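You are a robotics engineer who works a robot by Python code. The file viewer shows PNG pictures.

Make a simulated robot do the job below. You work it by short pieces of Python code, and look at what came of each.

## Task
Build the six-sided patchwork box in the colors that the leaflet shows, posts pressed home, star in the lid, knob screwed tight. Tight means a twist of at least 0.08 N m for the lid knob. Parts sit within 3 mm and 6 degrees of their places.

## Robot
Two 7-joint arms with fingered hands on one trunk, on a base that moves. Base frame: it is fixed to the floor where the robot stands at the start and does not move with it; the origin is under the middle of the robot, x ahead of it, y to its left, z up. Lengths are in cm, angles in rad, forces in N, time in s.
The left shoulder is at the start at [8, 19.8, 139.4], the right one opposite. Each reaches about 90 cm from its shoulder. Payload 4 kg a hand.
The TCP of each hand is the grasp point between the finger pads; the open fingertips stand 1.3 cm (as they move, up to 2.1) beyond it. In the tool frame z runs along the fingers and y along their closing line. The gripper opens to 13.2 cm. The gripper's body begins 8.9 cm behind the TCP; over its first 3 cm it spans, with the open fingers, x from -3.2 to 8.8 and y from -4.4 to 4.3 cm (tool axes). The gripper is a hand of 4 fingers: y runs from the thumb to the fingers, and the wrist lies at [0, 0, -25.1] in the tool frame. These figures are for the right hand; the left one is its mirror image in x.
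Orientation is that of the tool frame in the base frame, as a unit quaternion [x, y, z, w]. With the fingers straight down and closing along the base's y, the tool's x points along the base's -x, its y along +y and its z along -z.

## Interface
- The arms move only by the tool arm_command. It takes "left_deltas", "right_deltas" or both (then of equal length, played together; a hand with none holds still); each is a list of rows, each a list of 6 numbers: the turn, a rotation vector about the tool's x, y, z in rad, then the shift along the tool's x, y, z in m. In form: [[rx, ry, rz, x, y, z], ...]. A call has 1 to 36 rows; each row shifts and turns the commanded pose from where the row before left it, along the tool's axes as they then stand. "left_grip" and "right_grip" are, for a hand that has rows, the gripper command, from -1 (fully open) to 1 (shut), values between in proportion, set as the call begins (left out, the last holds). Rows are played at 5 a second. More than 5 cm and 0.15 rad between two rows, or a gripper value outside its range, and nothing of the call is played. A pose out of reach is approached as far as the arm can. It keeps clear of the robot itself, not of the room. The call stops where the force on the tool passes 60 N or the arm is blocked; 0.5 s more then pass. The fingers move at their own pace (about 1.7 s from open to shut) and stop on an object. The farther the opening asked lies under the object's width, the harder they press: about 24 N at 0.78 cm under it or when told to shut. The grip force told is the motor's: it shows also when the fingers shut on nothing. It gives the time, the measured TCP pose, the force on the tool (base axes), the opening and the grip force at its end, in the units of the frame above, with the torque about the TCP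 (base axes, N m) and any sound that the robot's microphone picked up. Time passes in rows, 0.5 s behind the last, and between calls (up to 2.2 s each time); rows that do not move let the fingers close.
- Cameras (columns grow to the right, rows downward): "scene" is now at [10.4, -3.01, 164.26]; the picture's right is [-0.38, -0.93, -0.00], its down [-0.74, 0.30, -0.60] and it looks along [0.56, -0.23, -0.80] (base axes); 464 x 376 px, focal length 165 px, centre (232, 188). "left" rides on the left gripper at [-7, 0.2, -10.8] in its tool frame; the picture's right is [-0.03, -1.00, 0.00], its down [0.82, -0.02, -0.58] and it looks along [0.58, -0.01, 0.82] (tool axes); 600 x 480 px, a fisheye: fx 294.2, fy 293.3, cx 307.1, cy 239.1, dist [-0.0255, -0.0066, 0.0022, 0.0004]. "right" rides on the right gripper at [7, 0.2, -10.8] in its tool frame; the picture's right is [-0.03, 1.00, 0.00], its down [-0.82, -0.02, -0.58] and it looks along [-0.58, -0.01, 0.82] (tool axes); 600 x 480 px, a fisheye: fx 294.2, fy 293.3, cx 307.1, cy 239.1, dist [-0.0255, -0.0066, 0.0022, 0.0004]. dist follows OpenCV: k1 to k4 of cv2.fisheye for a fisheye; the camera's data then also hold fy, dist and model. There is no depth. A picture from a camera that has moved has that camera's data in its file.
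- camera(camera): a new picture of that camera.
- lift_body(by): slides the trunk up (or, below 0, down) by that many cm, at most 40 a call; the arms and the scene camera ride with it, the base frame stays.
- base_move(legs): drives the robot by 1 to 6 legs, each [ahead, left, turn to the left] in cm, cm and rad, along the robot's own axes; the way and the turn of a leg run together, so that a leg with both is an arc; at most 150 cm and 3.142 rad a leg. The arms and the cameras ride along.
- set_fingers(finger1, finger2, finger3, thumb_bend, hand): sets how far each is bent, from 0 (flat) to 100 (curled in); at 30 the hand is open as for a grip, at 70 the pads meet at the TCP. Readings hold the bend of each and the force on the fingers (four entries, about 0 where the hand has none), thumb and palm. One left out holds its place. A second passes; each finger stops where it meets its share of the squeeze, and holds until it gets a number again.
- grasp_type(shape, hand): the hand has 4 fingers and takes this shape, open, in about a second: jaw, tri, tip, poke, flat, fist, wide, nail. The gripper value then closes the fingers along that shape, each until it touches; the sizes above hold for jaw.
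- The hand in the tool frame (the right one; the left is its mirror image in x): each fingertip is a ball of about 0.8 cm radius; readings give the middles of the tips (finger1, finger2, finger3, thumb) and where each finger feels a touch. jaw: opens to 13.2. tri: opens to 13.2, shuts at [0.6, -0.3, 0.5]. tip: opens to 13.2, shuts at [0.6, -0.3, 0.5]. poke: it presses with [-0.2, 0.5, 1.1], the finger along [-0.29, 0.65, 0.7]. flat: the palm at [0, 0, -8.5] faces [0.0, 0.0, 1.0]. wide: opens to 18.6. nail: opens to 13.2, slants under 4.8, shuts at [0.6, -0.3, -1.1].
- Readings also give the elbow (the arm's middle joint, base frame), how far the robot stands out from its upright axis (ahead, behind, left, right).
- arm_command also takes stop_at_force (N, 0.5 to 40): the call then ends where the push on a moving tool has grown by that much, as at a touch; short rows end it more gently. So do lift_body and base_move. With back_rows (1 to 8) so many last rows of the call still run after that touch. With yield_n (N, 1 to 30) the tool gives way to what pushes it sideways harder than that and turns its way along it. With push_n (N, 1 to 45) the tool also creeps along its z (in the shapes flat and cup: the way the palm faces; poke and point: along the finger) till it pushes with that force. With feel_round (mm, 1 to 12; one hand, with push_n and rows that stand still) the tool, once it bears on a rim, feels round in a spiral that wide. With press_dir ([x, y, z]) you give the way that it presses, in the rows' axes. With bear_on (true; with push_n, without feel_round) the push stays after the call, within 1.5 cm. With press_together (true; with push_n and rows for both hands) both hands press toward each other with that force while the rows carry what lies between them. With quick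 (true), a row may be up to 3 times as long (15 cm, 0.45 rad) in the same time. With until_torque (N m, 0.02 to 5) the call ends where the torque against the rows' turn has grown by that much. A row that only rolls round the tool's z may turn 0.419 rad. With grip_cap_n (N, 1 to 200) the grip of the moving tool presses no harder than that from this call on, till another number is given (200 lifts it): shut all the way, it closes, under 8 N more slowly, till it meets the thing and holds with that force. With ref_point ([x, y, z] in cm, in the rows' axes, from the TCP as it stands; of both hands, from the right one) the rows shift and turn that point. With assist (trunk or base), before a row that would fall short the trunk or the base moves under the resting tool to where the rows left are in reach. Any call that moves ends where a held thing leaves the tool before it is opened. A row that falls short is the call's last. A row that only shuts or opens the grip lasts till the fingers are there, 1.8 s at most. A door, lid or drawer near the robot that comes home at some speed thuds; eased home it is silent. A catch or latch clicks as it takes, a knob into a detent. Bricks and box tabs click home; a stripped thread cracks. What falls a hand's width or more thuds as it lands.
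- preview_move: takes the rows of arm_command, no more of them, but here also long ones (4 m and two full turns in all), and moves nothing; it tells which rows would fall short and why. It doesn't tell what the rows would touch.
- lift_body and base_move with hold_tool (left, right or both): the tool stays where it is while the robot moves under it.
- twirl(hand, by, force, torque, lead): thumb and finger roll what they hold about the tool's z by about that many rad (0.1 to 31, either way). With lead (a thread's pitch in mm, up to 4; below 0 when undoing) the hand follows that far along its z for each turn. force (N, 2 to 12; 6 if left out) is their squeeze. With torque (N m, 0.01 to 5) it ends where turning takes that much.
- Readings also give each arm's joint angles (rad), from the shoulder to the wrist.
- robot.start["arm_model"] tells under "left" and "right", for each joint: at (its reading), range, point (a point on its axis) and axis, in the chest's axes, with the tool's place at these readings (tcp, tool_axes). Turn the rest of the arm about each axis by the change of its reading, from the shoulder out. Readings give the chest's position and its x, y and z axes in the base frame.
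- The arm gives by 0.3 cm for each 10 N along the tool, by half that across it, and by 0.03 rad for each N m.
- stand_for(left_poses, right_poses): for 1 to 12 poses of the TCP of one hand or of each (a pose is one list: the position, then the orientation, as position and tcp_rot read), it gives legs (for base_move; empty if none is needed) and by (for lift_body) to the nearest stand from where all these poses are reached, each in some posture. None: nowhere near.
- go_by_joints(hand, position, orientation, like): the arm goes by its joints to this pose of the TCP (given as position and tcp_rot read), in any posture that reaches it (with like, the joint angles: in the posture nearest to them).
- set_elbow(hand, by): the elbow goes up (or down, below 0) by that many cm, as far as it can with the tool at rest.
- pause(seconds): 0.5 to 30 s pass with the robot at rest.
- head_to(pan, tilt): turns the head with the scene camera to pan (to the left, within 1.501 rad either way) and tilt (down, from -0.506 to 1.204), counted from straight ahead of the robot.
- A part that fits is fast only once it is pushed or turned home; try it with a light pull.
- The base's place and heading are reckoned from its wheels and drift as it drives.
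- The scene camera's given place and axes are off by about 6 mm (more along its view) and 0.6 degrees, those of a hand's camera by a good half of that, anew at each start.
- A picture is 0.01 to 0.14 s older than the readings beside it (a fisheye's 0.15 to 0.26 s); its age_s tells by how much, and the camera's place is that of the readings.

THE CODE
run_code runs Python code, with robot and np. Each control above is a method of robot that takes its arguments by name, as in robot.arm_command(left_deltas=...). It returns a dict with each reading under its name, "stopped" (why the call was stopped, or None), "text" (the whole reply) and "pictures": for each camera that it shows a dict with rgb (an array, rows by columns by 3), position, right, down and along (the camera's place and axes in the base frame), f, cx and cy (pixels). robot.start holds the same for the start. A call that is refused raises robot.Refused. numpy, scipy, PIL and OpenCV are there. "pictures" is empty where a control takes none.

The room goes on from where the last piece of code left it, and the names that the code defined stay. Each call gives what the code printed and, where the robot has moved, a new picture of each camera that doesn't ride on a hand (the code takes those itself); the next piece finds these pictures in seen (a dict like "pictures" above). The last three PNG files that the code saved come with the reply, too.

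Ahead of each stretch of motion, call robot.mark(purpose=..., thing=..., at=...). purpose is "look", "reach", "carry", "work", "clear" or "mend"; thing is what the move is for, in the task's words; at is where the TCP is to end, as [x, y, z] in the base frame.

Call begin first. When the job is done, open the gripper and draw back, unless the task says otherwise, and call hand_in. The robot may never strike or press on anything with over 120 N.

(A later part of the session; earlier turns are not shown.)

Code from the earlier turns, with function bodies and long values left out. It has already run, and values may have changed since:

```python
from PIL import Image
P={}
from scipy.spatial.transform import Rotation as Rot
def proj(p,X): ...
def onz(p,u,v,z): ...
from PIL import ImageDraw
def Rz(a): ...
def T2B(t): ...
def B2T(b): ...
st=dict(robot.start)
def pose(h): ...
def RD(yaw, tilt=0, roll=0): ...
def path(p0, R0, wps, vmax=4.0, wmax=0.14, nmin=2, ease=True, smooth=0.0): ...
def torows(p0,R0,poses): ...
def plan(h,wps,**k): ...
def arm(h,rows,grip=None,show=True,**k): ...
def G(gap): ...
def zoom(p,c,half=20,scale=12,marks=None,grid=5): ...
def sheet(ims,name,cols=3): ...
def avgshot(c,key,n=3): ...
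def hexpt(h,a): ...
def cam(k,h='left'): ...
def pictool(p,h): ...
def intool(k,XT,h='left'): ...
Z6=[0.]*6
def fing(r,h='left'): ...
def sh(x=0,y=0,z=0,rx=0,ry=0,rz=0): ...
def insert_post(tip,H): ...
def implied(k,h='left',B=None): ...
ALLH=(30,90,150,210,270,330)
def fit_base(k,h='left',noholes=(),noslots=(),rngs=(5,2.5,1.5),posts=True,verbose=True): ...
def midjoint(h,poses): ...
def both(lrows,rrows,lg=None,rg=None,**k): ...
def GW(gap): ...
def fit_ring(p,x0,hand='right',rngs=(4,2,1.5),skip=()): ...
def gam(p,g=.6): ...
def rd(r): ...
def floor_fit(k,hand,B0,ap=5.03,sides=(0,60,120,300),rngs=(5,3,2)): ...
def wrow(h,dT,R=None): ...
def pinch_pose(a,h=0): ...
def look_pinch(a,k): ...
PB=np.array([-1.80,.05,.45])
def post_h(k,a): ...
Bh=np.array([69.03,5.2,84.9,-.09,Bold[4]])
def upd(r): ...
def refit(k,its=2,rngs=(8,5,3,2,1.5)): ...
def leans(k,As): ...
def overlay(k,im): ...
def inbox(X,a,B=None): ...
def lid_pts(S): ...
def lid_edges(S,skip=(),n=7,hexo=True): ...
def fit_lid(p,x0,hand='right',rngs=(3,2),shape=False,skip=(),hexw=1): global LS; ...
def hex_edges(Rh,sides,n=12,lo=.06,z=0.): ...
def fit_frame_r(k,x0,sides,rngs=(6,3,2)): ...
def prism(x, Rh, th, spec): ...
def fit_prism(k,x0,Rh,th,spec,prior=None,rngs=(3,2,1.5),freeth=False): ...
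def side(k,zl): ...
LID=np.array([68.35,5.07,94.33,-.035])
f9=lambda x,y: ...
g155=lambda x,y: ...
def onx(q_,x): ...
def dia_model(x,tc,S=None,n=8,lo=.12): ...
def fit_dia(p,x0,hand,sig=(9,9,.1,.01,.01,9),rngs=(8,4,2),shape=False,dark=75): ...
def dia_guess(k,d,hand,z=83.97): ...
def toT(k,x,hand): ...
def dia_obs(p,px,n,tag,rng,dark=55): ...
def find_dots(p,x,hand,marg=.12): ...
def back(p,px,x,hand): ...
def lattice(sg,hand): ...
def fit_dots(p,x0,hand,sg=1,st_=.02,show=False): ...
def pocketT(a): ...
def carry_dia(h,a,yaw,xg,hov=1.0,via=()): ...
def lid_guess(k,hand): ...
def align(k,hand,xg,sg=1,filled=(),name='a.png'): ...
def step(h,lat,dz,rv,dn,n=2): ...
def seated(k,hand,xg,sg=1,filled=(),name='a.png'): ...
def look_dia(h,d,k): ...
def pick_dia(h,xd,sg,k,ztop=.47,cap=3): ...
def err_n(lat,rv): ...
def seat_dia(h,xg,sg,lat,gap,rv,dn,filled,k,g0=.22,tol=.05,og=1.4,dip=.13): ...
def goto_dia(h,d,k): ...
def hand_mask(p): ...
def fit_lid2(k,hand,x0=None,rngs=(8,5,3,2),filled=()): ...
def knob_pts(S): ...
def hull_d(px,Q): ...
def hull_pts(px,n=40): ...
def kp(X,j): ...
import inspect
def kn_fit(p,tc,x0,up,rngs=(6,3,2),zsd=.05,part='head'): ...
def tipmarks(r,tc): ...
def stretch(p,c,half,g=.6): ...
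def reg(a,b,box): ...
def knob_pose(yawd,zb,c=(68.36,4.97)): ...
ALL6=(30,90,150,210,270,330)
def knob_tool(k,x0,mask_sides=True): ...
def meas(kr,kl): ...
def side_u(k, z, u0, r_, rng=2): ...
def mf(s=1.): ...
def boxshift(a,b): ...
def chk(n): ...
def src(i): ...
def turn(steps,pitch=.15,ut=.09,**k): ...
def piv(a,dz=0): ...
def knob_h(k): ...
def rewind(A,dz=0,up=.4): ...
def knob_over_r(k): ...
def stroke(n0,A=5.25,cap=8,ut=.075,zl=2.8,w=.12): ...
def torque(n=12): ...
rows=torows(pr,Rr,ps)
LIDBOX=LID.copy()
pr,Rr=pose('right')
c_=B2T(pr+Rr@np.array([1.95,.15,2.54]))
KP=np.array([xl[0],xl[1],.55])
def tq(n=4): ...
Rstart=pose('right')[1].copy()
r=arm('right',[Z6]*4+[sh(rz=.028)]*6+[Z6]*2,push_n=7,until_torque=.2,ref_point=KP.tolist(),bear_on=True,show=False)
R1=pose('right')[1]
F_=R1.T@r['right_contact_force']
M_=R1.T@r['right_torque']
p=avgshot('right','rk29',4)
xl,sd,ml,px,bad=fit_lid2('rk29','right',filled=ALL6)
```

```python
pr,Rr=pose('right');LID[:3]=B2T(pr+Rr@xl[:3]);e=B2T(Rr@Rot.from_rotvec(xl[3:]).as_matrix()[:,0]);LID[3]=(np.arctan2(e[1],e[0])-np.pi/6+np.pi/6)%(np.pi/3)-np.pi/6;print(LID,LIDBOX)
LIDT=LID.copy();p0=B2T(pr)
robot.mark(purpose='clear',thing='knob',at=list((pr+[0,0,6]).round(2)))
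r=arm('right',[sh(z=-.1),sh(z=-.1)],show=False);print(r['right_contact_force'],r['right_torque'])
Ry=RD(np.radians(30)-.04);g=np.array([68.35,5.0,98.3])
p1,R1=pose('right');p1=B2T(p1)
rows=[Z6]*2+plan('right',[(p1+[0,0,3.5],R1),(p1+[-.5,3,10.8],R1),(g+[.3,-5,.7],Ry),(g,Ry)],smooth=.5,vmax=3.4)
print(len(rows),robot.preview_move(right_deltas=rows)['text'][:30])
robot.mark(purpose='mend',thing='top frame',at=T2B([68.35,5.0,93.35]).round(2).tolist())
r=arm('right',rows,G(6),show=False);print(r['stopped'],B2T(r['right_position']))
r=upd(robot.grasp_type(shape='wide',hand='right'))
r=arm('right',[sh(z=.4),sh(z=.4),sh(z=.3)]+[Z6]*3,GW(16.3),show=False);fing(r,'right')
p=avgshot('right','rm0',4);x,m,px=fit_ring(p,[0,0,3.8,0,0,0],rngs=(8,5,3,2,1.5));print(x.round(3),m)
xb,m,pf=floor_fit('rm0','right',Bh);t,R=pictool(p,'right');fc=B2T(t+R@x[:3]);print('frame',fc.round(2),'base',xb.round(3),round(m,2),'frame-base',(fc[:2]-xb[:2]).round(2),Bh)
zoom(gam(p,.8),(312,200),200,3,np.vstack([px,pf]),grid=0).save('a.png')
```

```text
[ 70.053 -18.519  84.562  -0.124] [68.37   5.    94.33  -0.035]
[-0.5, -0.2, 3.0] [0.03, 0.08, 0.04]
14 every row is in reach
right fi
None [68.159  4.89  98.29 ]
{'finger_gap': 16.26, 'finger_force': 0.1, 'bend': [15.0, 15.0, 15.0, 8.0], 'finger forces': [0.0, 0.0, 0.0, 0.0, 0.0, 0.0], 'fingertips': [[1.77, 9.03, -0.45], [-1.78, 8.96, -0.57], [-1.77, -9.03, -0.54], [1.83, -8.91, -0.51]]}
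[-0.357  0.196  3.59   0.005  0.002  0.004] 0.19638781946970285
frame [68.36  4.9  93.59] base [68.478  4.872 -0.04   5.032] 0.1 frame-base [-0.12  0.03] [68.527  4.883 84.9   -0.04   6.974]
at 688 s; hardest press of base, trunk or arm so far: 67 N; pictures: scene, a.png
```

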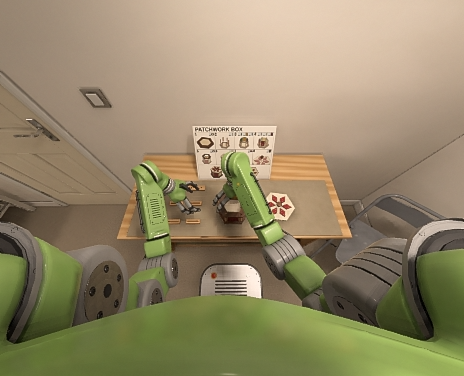

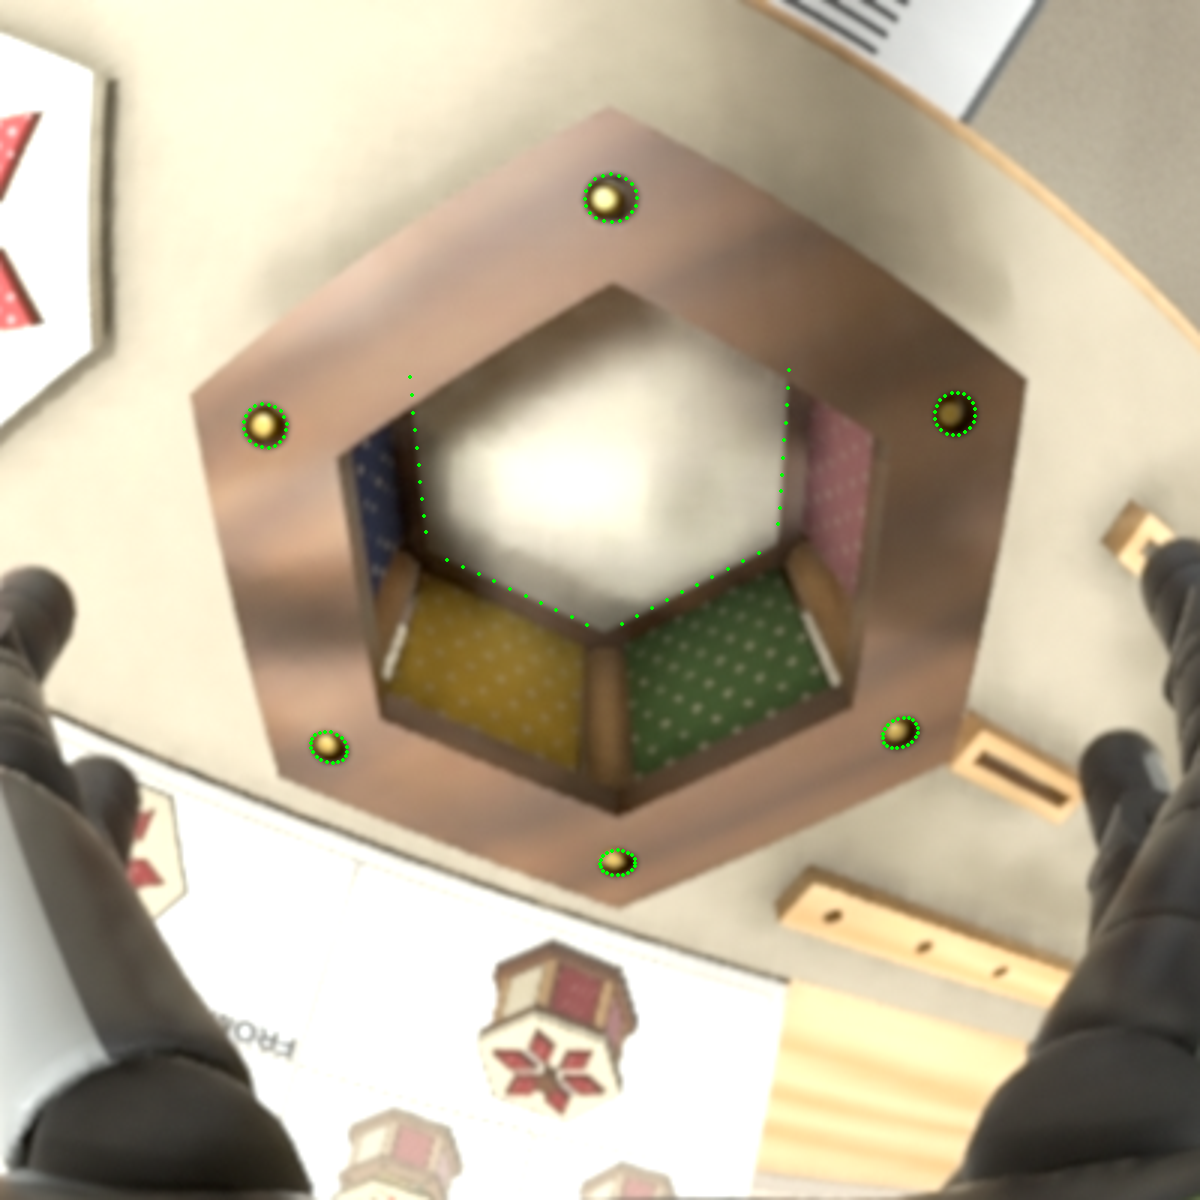

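```python
rows=[sh(-.2,.11,.8,rx=.003,rz=.004),sh(-.15,.08,1.1),sh(z=1.),sh(z=.55),sh(z=.22),Z6]
r=arm('right',rows,GW(15.8),show=False);print(r['right_finger forces'],r['stopped'])
r=arm('right',[Z6]*7,1,grip_cap_n=10,show=False);fing(r,'right');print(r.get('right_mean force'))
assert min(r['right_finger forces'][:3])>3.5
r=arm('right',[sh(z=-.2),sh(z=-.3),sh(z=-.4),sh(z=-.5),sh(z=-.5)]+[Z6]*3,yield_n=1.5,show=False);fing(r,'right');print(B2T(r['right_position']),r.get('right_mean force'),r['stopped'])
p=avgshot('right','rm1',3);q=avgshot('left','lm1',3);xf,m,px=fit_ring(p,[0,0,0,0,0,0],rngs=(6,4,2,1.5));print(xf.round(3),m)
sheet([zoom(gam(q,.8),(280,235),100,4,grid=0),zoom(gam(p,.8),(312,200),200,2,px,grid=0)],'a.png',2)
```

```text
[0.0, 0.0, 0.0, 0.0, 0.0, 0.1] None
{'finger_gap': 14.56, 'finger_force': 10.3, 'bend': [24.0, 24.0, 25.0, 22.0], 'finger forces': [8.9, 8.9, 10.4, 0.1, 7.8, 0.0], 'fingertips': [[1.76, 8.08, 0.11], [-1.79, 8.15, 0.07], [-1.79, -8.09, 0.19], [1.75, -8.0, 0.17]], 'touch': [[1.81, 7.52, -0.01], [-1.78, 7.44, 0.01], [-1.85, -7.44, 0.05], [1.78, -7.43, -0.14]]}
[0.06, -0.13, 1.6]
{'finger_gap': 14.52, 'finger_force': 10.4, 'bend': [24.0, 24.0, 25.0, 22.0], 'finger forces': [9.1, 8.8, 10.3, 0.0, 7.7, 0.1], 'fingertips': [[1.78, 8.08, 0.14], [-1.79, 8.15, 0.07], [-1.79, -8.09, 0.19], [1.75, -8.0, 0.17]], 'touch': [[1.85, 7.5, 0.15], [-1.84, 7.46, -0.03], [-1.81, -7.5, 0.04], [1.75, -7.39, 0.06]]}
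[68.366  5.333 95.33 ] [0.2, 0.02, -0.55] None
[ 0.153  0.064  0.031  0.003 -0.009 -0.006] 0.16533481512388742
at 693 s; hardest press of base, trunk or arm so far: 67 N; pictures: scene, a.png
```

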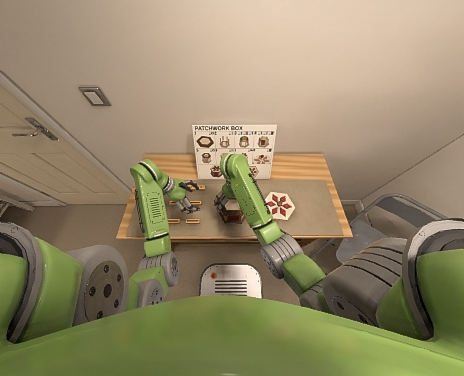

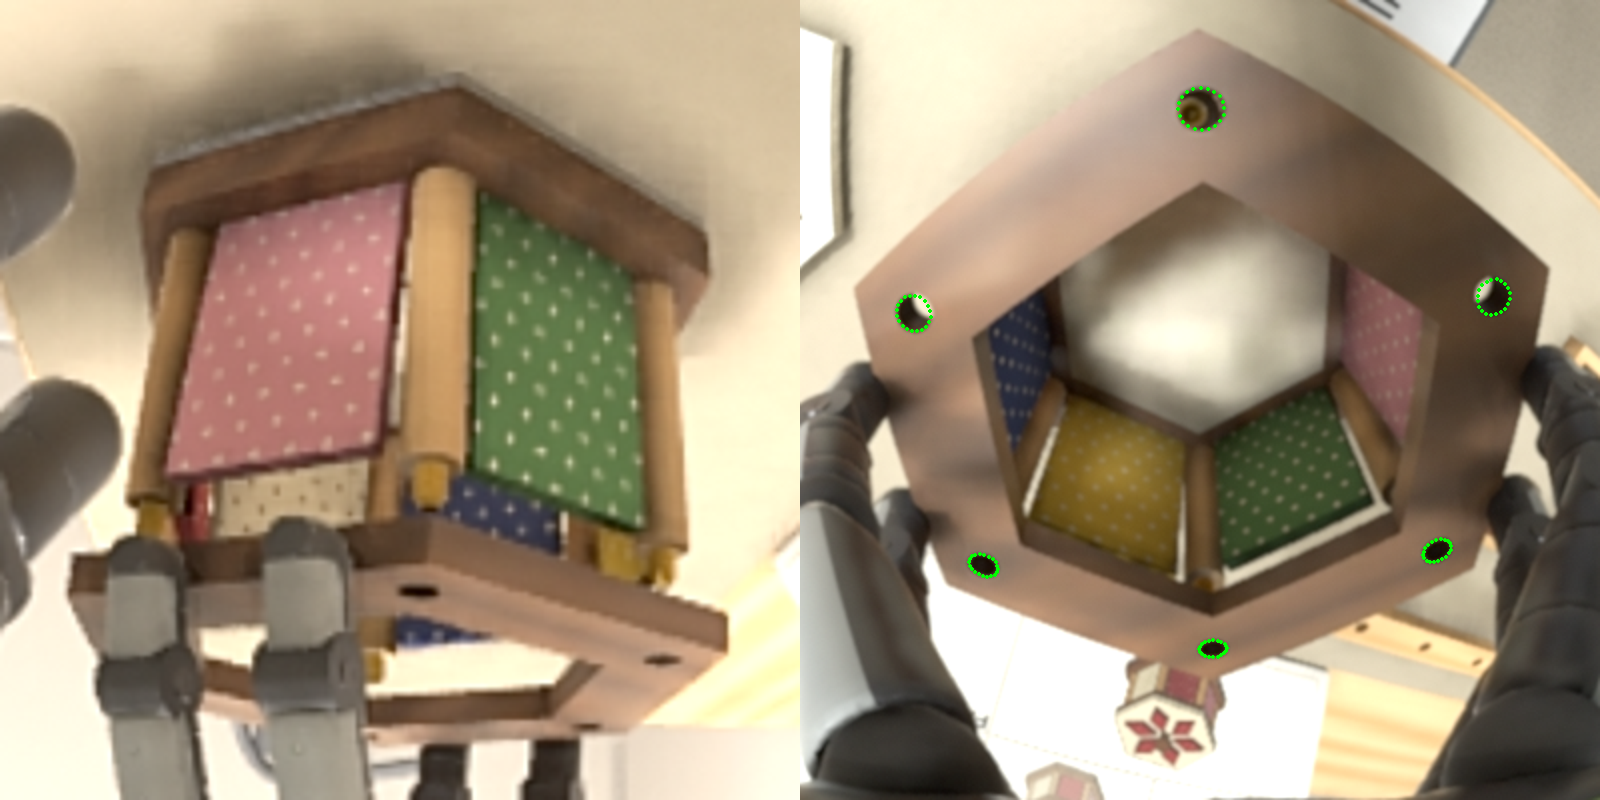

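```python
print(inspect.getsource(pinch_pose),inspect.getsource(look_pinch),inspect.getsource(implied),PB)
Bh[:2]=[68.5,4.88];Bh[3]=-.04
TILT=.52;YAW={150:58,330:58,30:118,210:118,90:178,270:178}
g,R=pinch_pose(150);Rr=pose('right')[1]
rrows=plan('right',[([69.5,1,96.5],Rr),([72,-24,96],Rr)],smooth=.6,vmax=3.3)
lw=[(g+[1,6,4.6],RD(np.radians(70),TILT)),(g+[0,0,3.6],R)]
lrows=[Z6]*4+plan('left',lw,smooth=.5,vmax=2.6)+[Z6]*3
print(len(lrows),len(rrows),robot.preview_move(left_deltas=lrows,right_deltas=rrows+[Z6]*(len(lrows)-len(rrows)))['text'][:30])
print(midjoint('left',[(T2B(a),b) for a,b in lw]).round(2),st['left_joint angles'])
```

```text
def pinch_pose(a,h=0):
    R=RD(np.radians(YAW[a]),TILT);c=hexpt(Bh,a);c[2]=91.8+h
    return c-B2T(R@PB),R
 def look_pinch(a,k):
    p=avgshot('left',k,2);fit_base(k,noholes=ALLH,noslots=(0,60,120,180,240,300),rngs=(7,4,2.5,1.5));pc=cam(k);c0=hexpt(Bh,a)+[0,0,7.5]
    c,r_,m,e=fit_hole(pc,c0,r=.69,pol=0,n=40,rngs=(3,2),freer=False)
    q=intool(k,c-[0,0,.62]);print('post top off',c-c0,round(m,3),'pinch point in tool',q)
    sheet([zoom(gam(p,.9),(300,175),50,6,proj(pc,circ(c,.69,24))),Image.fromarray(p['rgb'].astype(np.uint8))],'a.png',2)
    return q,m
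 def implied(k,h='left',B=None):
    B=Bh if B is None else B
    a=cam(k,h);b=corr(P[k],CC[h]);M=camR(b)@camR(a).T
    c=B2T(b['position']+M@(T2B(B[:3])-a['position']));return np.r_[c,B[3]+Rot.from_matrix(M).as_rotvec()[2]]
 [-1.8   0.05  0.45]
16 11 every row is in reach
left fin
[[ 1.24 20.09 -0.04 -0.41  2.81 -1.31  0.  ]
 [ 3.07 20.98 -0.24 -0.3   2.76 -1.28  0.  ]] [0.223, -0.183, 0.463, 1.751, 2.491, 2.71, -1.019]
at 693 s; hardest press of base, trunk or arm so far: 67 N; pictures: scene
```

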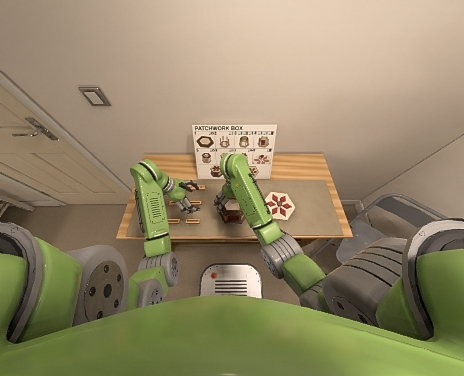

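```python
robot.mark(purpose='mend',thing='post',at=T2B(g).round(2).tolist())
r=both(lrows,rrows,G(2.7),None);assert not r['stopped']
p=avgshot('left','m0',3);im=refit('m0',2,(7,4,2.5,1.5));ln=leans('m0',(30,90,150,210,270,330))
overlay('m0',im).crop((0,0,1000,620)).resize((1600,992),Image.LANCZOS).save('a.png')
zoom(gam(p,.8),(230,130),130,5,grid=0).save('b.png')
```

```text
t=697.0 stop=None
 left T[61.78  7.2  96.72] F[ 0.2 -0.4 -0.1] M[-0.01 -0.01  0.  ] gap 2.7 gf 0.1
 right T[ 72.03 -24.14  96.  ] F[-0.4 -0.5 -1.6] M[-0.02 -0.01 -0.02] gap 14.53 gf 10.5
base fit n [73] inl 61 med 0.3 e [ 0.002 -0.002 -0.   ] [-0.012 -0.038 -0.172]
[68.343  5.034 84.9   -0.038  6.974]
30 [ 0.04 -0.07] 0.021
90 [ 0.02 -0.01] 0.007
150 [-0.03 -0.04] 0.019
210 [ 0.28 -0.38] 0.063
270 [-0.01 -0.1 ] 0.015
330 [ 0.06 -0.13] 0.014
at 697 s; hardest press of base, trunk or arm so far: 67 N; pictures: scene, a.png, b.png
```

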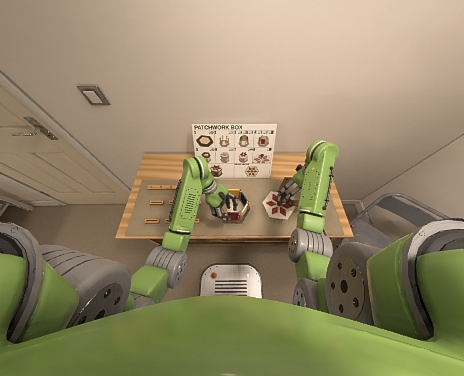

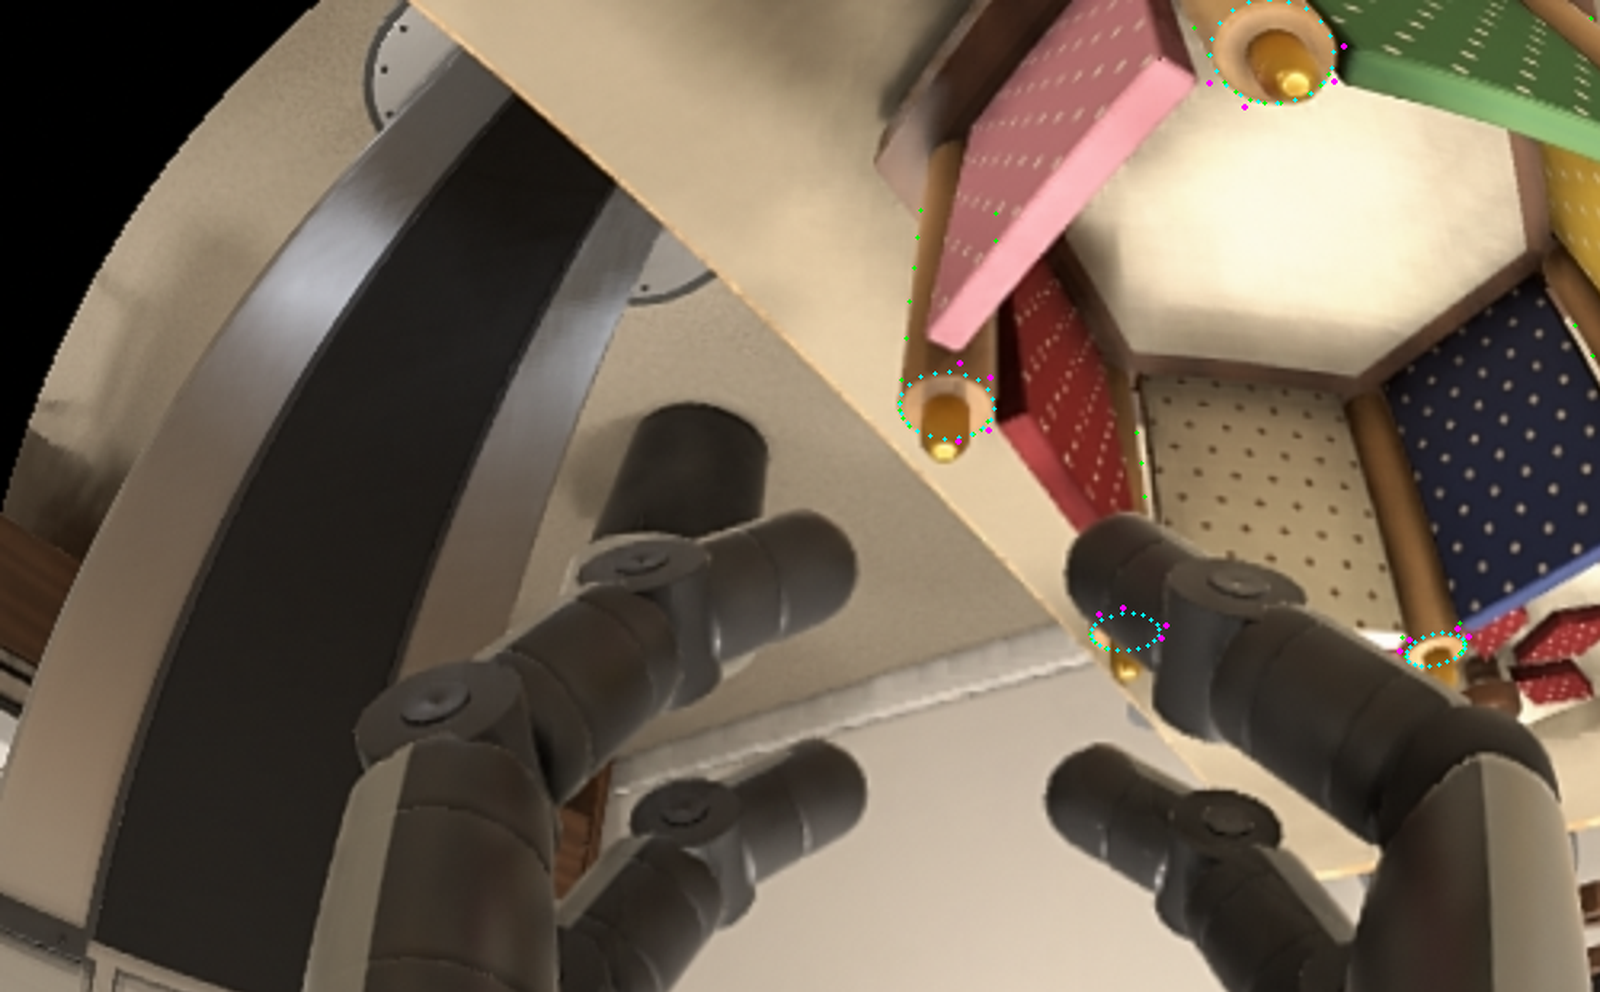

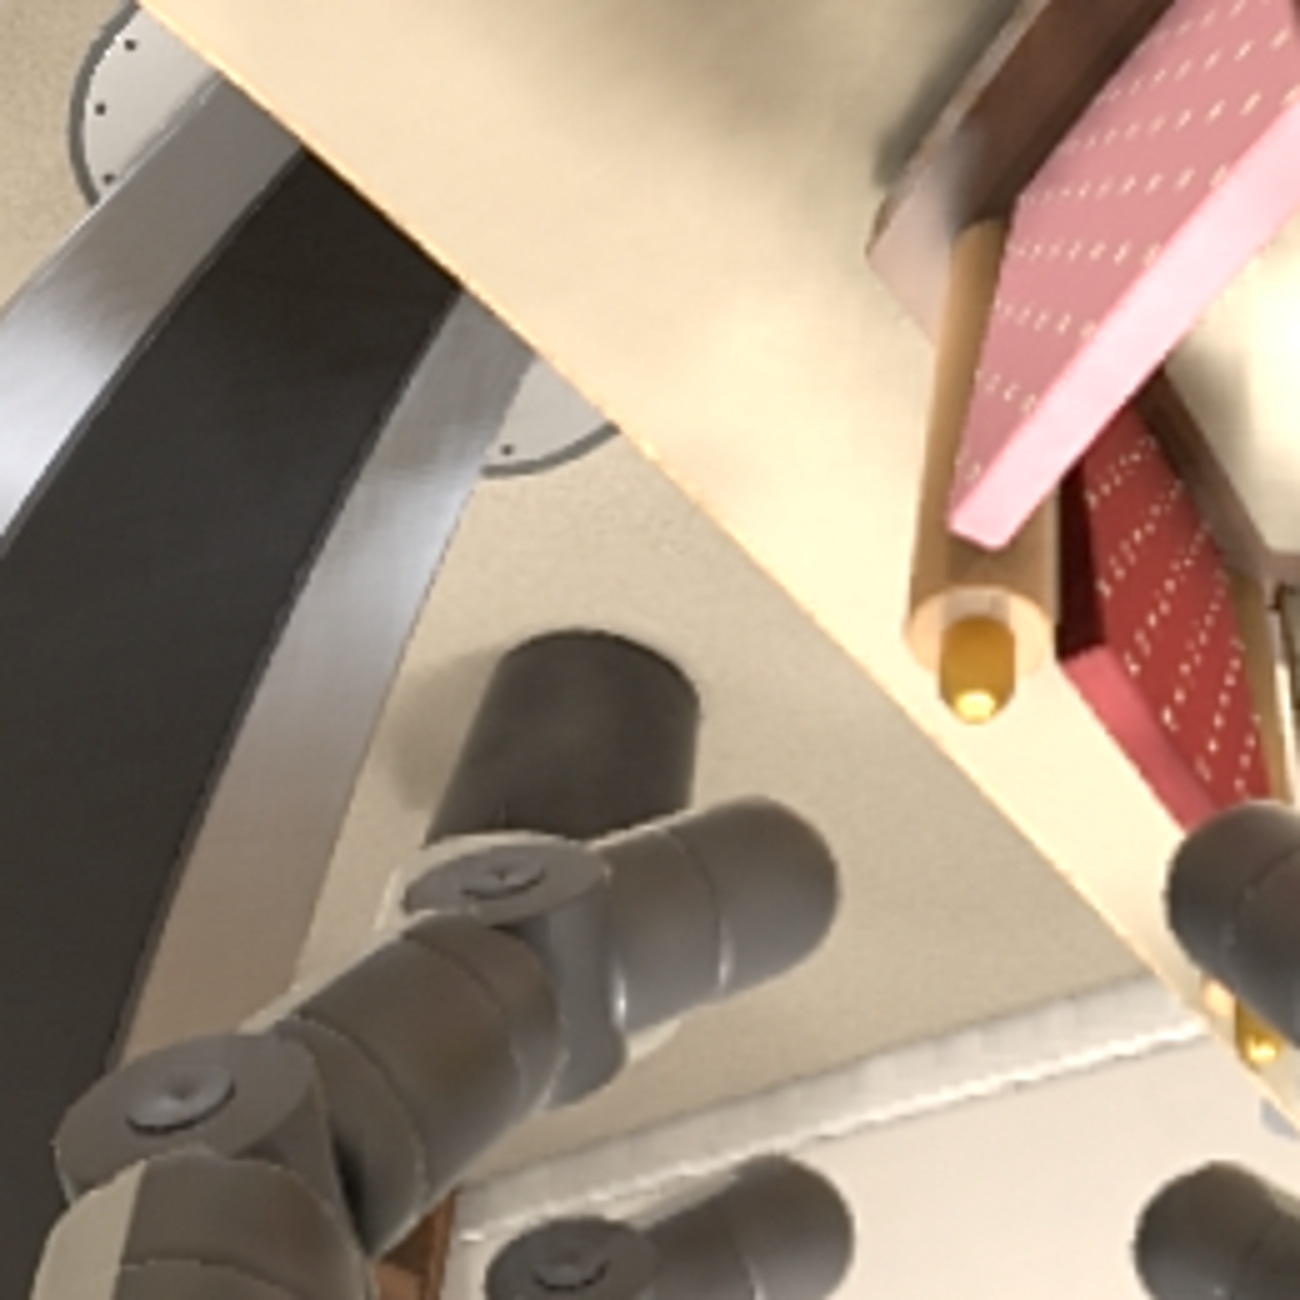

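```python
k='m0';pc=cam(k)
print('pink top',[inbox(B2T(onz(pc,(x_+.5)/3.2-.5,(y_+.5)/3.2-.5,92.35)),120).tolist() for x_,y_ in[(1160,58),(1195,75),(927,335),(957,349)]])
t_=np.radians(120)+Bh[3];er=np.array([np.cos(t_),np.sin(t_),0]);et=np.array([np.sin(t_),-np.cos(t_),0]);c0=np.r_[Bh[:2],0]
tip=np.array(st['left_fingertips'][0]);print(tip)
pl,Rl=pose('left')
def at(rad,s_,z_): return B2T(pl+Rl@(intool(k,c0+rad*er+s_*et+[0,0,z_])-tip))
A_,B_,C_=at(7.85,1.0,95.2),at(7.85,1.0,92.05),at(6.98,1.0,92.05)
hov=B2T(pl+Rl@(intool(k,hexpt(Bh,150)+[0,0,7.5-.62+3.4])-PB))
ps=path(pl,Rl,[(T2B(A_),Rl),(T2B(B_),Rl)],smooth=.3,vmax=1.6)+[(T2B(B_+(C_-B_)*f),Rl) for f in(0,.25,.5,.75,1,1)]
ps+=path(T2B(C_),Rl,[(T2B(C_+.3*er+[0,0,1]),Rl),(T2B(C_+.3*er+[0,0,3.2]),Rl),(T2B(hov),Rl)],smooth=.3,vmax=1.8)
rows=torows(pl,Rl,ps)+[Z6]*3;print(len(rows),robot.preview_move(left_deltas=rows)['text'][:30],A_,B_,C_,hov)
robot.mark(purpose='mend',thing='pink panel',at=T2B(C_).round(2).tolist())
r=arm('left',rows,show=False);print(r['stopped'],r['left_finger forces'])
p=avgshot('left','m1',3);im=refit('m1',2,(7,4,2.5,1.5));ln=leans('m1',(30,90,150,270,330))
overlay('m1',im).crop((0,0,1000,620)).resize((1600,992),Image.LANCZOS).save('a.png')
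```

```text
pink top [[6.93, -2.62], [6.49, -2.68], [6.94, 2.45], [6.47, 2.47]]
[-1.8   2.06  0.58]
24 every row is in reach
left fin [66.579 10.209 96.725] [66.577 10.205 93.575] [66.985  9.437 93.576] [61.727  7.515 96.6  ]
None [0.0, 0.0, 0.1, 0.1, 0.1, 0.0]
base fit n [71] inl 62 med 0.27 e [ 0.002 -0.     0.001] [-0.01  -0.036 -0.151]
[68.528  5.075 84.9   -0.039  6.974]
30 [ 0.02 -0.02] 0.011
90 [-0.   -0.01] 0.009
150 [-0.04 -0.04] 0.016
270 [ 0.15 -0.04] 0.074
330 [ 0.02 -0.07] 0.016
at 702 s; hardest press of base, trunk or arm so far: 67 N; pictures: scene, a.png
```

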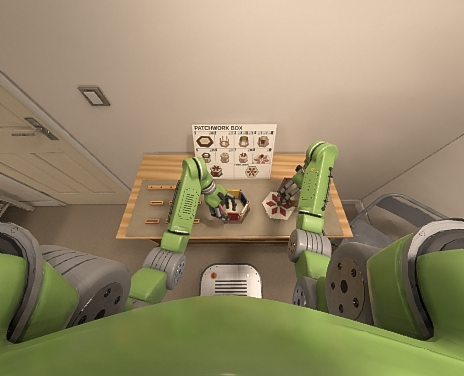

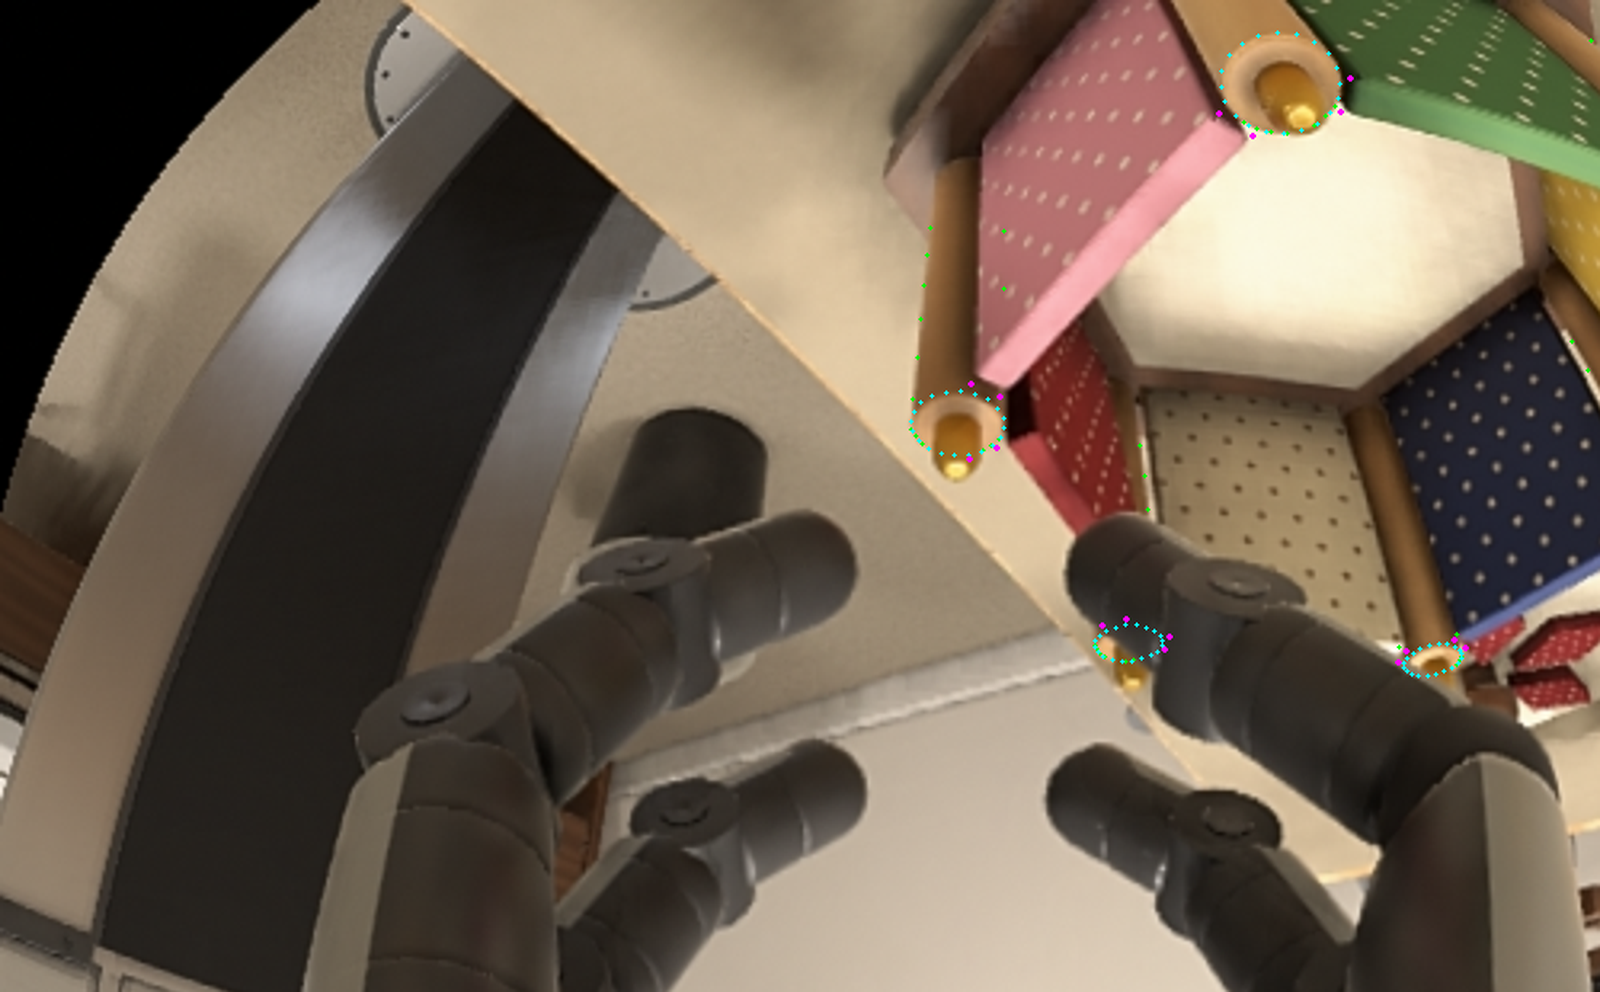

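```python
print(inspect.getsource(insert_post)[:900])
Bh[:2]=[68.46,5.05]
def pv_(): return np.array([np.cos(TILT),0,np.sin(TILT)])
def measure(a,k):
    q,m=look_pinch(a,k);q=q+intool(k,hexpt(Bh,a)+[0,0,7.5-.55])-intool(k,hexpt(Bh,a)+[0,0,7.5-.62]);qn=intool(k,hexpt(Bh,a)+[0,0,7.5-.55]);ax=np.array([-np.sin(TILT),0,np.cos(TILT)])
    print('measured perp/y/ax',np.round([(q-PB)@pv_(),(q-PB)[1],(q-PB)@ax],2),'nominal',np.round([(qn-PB)@pv_(),(qn-PB)[1]],2),implied(k).round(3));return q,qn,m
d=intool('m1',hexpt(Bh*[0,0,1,1,1]+[68.528,5.075,0,0,0],150)+[0,0,7.5-.55])-PB;print(d)
pl,Rl=pose('left');robot.mark(purpose='mend',thing='post',at=(pl+Rl@d).round(2).tolist())
r=arm('left',[sh(*(d*f)) for f in(.2,.3,.27,.16,.07)]+[Z6]*3,show=False);print(r['stopped'],r['left_finger forces'],r.get('left_mean force'))
q,qn,m=measure(150,'q150')
```

```text
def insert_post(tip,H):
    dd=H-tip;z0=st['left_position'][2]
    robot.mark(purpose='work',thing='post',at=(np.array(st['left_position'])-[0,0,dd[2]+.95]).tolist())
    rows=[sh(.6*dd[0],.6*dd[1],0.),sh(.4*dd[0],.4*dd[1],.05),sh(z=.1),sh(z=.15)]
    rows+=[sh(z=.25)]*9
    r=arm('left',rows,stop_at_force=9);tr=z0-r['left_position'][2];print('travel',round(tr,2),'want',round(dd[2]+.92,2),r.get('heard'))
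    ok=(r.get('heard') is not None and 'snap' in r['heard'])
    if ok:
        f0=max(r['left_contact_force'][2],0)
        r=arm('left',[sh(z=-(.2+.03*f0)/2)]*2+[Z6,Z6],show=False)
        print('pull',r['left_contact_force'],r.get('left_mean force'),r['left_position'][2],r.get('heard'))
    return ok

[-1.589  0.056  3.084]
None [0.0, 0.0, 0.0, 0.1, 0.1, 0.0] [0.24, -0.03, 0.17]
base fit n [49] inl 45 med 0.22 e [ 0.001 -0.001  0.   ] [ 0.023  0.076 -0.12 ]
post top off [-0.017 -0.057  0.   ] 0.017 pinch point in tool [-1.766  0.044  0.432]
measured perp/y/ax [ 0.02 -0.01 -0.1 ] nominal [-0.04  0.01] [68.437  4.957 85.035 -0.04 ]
at 704 s; hardest press of base, trunk or arm so far: 67 N; pictures: scene, a.png
```

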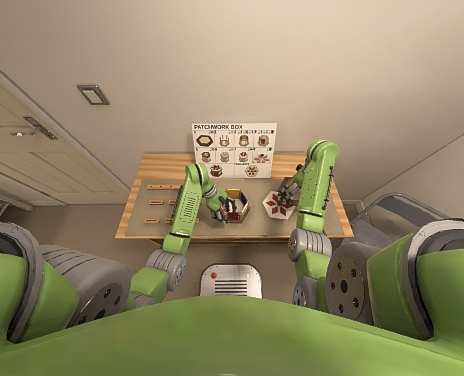

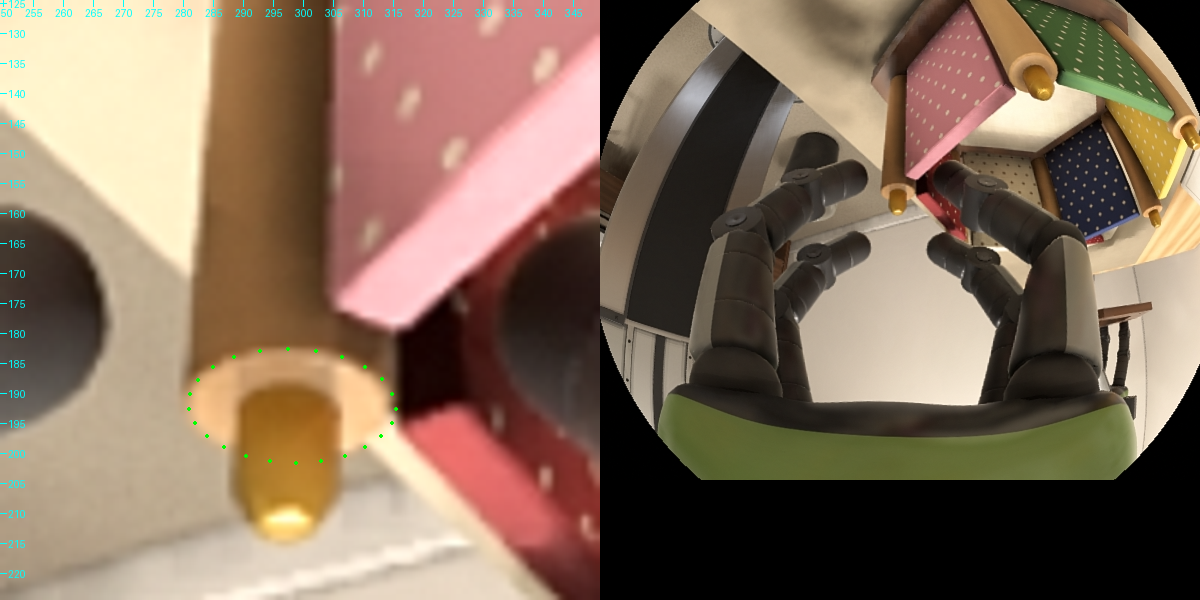

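```python
DONE=[]
def grab(a,q,qn,cap=15):
    pv=pv_();ax=np.array([-np.sin(TILT),0,np.cos(TILT)]);e=(.5*q+.5*qn)-PB;d=pv*(e@pv-.03)+np.array([0,e[1],0])+ax*(e@ax)*(abs(e@ax)>.2)
    first=[sh(*d)] if np.linalg.norm(d)>.09 else [Z6]
    r=arm('left',first+[Z6]*7,1,show=False,grip_cap_n=cap)
    if r['left_finger forces'][0]<8: r=upd(robot.pause(seconds=.6))
    t=r['left_touch'];f=np.array(r['left_fingertips']);off=np.mean([(np.array(t[i])-f[i])@pv for i in(0,3)])
    avgshot('left','t5',2);c=post_h('t5',a);pe=(intool('t5',c)-f[[0,3]].mean(0))@pv
    print('shift',d.round(2),'forces',r['left_finger forces'],r.get('left_mean force'),'touch off',round(off,2),'post perp',round(pe,2));return off,pe
def lift_press(a,h=.75):
    z0=st['left_position'][2];robot.mark(purpose='mend',thing='post',at=pose('left')[0].round(2).tolist())
    r=arm('left',[wrow('left',[0,0,h/3])]*3+[Z6],stop_at_force=3,show=False);print('lift',round(r['left_position'][2]-z0,2),B2T(r['left_contact_force']).round(1),r['stopped'],r['left_finger forces'])
    if r['stopped']: return 'held'
    avgshot('left','t6',1)
    r=arm('left',[wrow('left',[0,0,-.22])]*int(h/.22+5),stop_at_force=7.5,yield_n=1.6,show=False);print('press',round(r['left_position'][2]-z0,2),B2T(r['left_contact_force']).round(1),bool(r['stopped']),r.get('heard'),r['left_finger forces'])
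    return r.get('heard')
def do_post(a,q,qn):
    off,pe=grab(a,q,qn);h=None
    if abs(pe)<.18 and abs(off)<.2 and not st['heard']:
        h=lift_press(a)
        if h=='snap':
            r=arm('left',[Z6]*3,G(2.7),show=False);print('open',r['left_finger_gap'],r['left_finger forces'],r.get('heard'))
            if not r.get('heard'): DONE.append(a)
    avgshot('left','t7',1)
    sheet([Image.fromarray(gam(P[k],.8)['rgb'].astype(np.uint8)).crop((150,0,450,270)).resize((600,540),Image.LANCZOS) for k in('t5','t6','t7')],'a.png',3);print('DONE',DONE);return h
do_post(150,q,qn)
```

```text
base fit n [50] inl 44 med 0.19 e [ 0.001 -0.001  0.   ] [ 0.04   0.057 -0.141]
t5 top off [-0.02 -0.01  0.  ] 0.012 in tool [-1.49  0.1  -0.15] implied [68.42  4.97 85.06 -0.04]
shift [-0.03  0.   -0.02] forces [13.4, 0.0, 0.0, 0.1, 13.3, 0.0] [-0.04, 0.11, -0.05] touch off -0.06 post perp 0.05
lift 0.73 [-0.2 -0.6  0.2] None [13.4, 0.0, 0.0, 0.0, 13.2, 0.1]
   >>> HEARD snap
press -0.24 [-2.4 -0.2  2.5] True snap [15.1, 0.0, 0.1, 0.1, 13.5, 0.0]
open 2.78 [0.1, 0.0, 0.1, 0.1, 0.1, 0.1] None
DONE [150]
at 711 s; hardest press of base, trunk or arm so far: 67 N; pictures: scene, a.png
```

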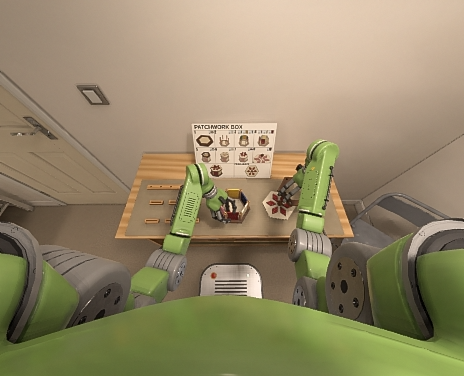

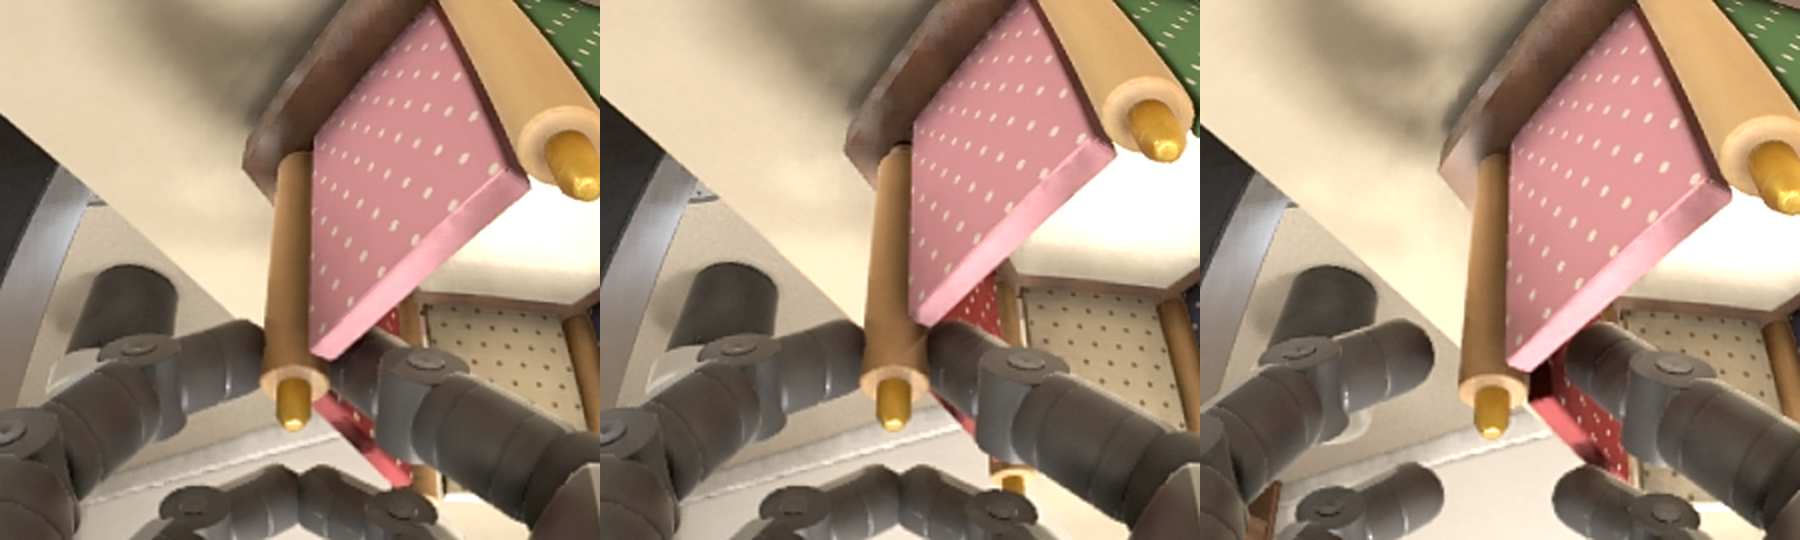

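```python
Bh[:2]=[68.45,5.0]
def pinch_pose(a,h=0):
    R=RD(np.radians(YAW[a]),TILT);c=hexpt(Bh,a);c[2]=91.93+h
    return c-B2T(R@PB),R
def to_next(a,yaw,tilt):
    global TILT
    TILT=tilt;YAW[a]=yaw
    p0,R0=pose('left');p0=B2T(p0);g,R=pinch_pose(a);robot.mark(purpose='mend',thing='post',at=T2B(g).round(2).tolist())
    w=[(p0+[0,0,3.9],R0),(g+[0,0,3.7],R),(g,R)]
    rows=plan('left',w,smooth=.3,vmax=2.8)+[Z6]*3
    t=robot.preview_move(left_deltas=rows)['text'];assert t.startswith('every row'),t
    r=arm('left',rows,show=False);print(a,len(rows),B2T(r['left_position']).round(2),r.get('left_mean force'),r['left_finger forces'],r['stopped'],r['left_joint angles'])
    assert not r['stopped'] and not r.get('heard')
    return measure(a,'q%d'%a)
q,qn,m=to_next(330,58,.52)
```

```text
330 13 [73.78 -0.06 93.13] [0.32, 0.04, -0.09] [0.0, 0.0, 0.1, 0.0, 0.0, 0.0] None [-0.321, 0.305, 0.405, 1.044, 2.806, 2.328, -0.967]
base fit n [31] inl 24 med 0.24 e [-0.001 -0.002  0.003] [-0.001  0.015 -0.045]
post top off [-0.037 -0.068  0.   ] 0.016 pinch point in tool [-1.75   0.252  0.547]
measured perp/y/ax [ 0.09  0.2  -0.01] nominal [0.01 0.21] [68.413  5.021 84.965 -0.042]
at 714 s; hardest press of base, trunk or arm so far: 67 N; pictures: scene, a.png
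```

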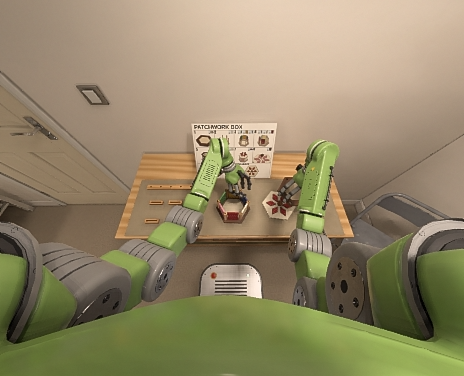

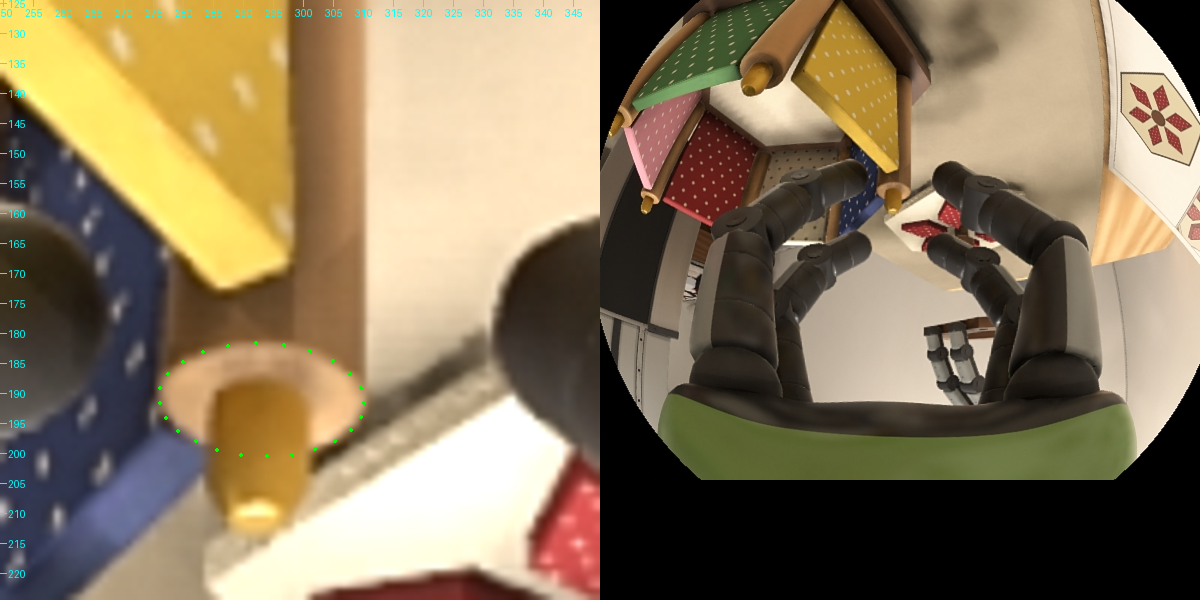

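```python
def overlay2(k,crop,sc=3.2,g_=.8):
    pc=cam(k);im=Image.fromarray(gam(P[k],g_)['rgb'].astype(np.uint8)).crop(crop);im=im.resize((int(im.width*sc),int(im.height*sc)),Image.LANCZOS);d=ImageDraw.Draw(im)
    for a in range(0,360,60):
        t=np.radians(a)+Bh[3];er=np.array([np.cos(t),np.sin(t),0]);et=np.array([-np.sin(t),np.cos(t),0]);c=np.array([Bh[0],Bh[1],92.3])+6.04*er
        for s1 in(1,-1):
            for s2 in np.linspace(-1,1,9):
                qx=(proj(pc,T2B(c+s1*.24*er+s2*2.6*et))+.5-np.array(crop[:2]))*sc;d.ellipse([qx[0]-1.5,qx[1]-1.5,qx[0]+1.5,qx[1]+1.5],fill=(255,0,255))
    return im
overlay2('q330',(0,0,340,260),4).save('a.png')
fit_base('t7',noholes=ALLH,noslots=(0,60,120,180,240,300),rngs=(7,4,2.5,1.5));overlay2('t7',(260,0,600,260),4).save('b.png')
```

```text
base fit n [51] inl 37 med 0.27 e [-0.001 -0.001 -0.001] [0.097 0.021 0.043]
at 714 s; hardest press of base, trunk or arm so far: 67 N; pictures: a.png, b.png
```

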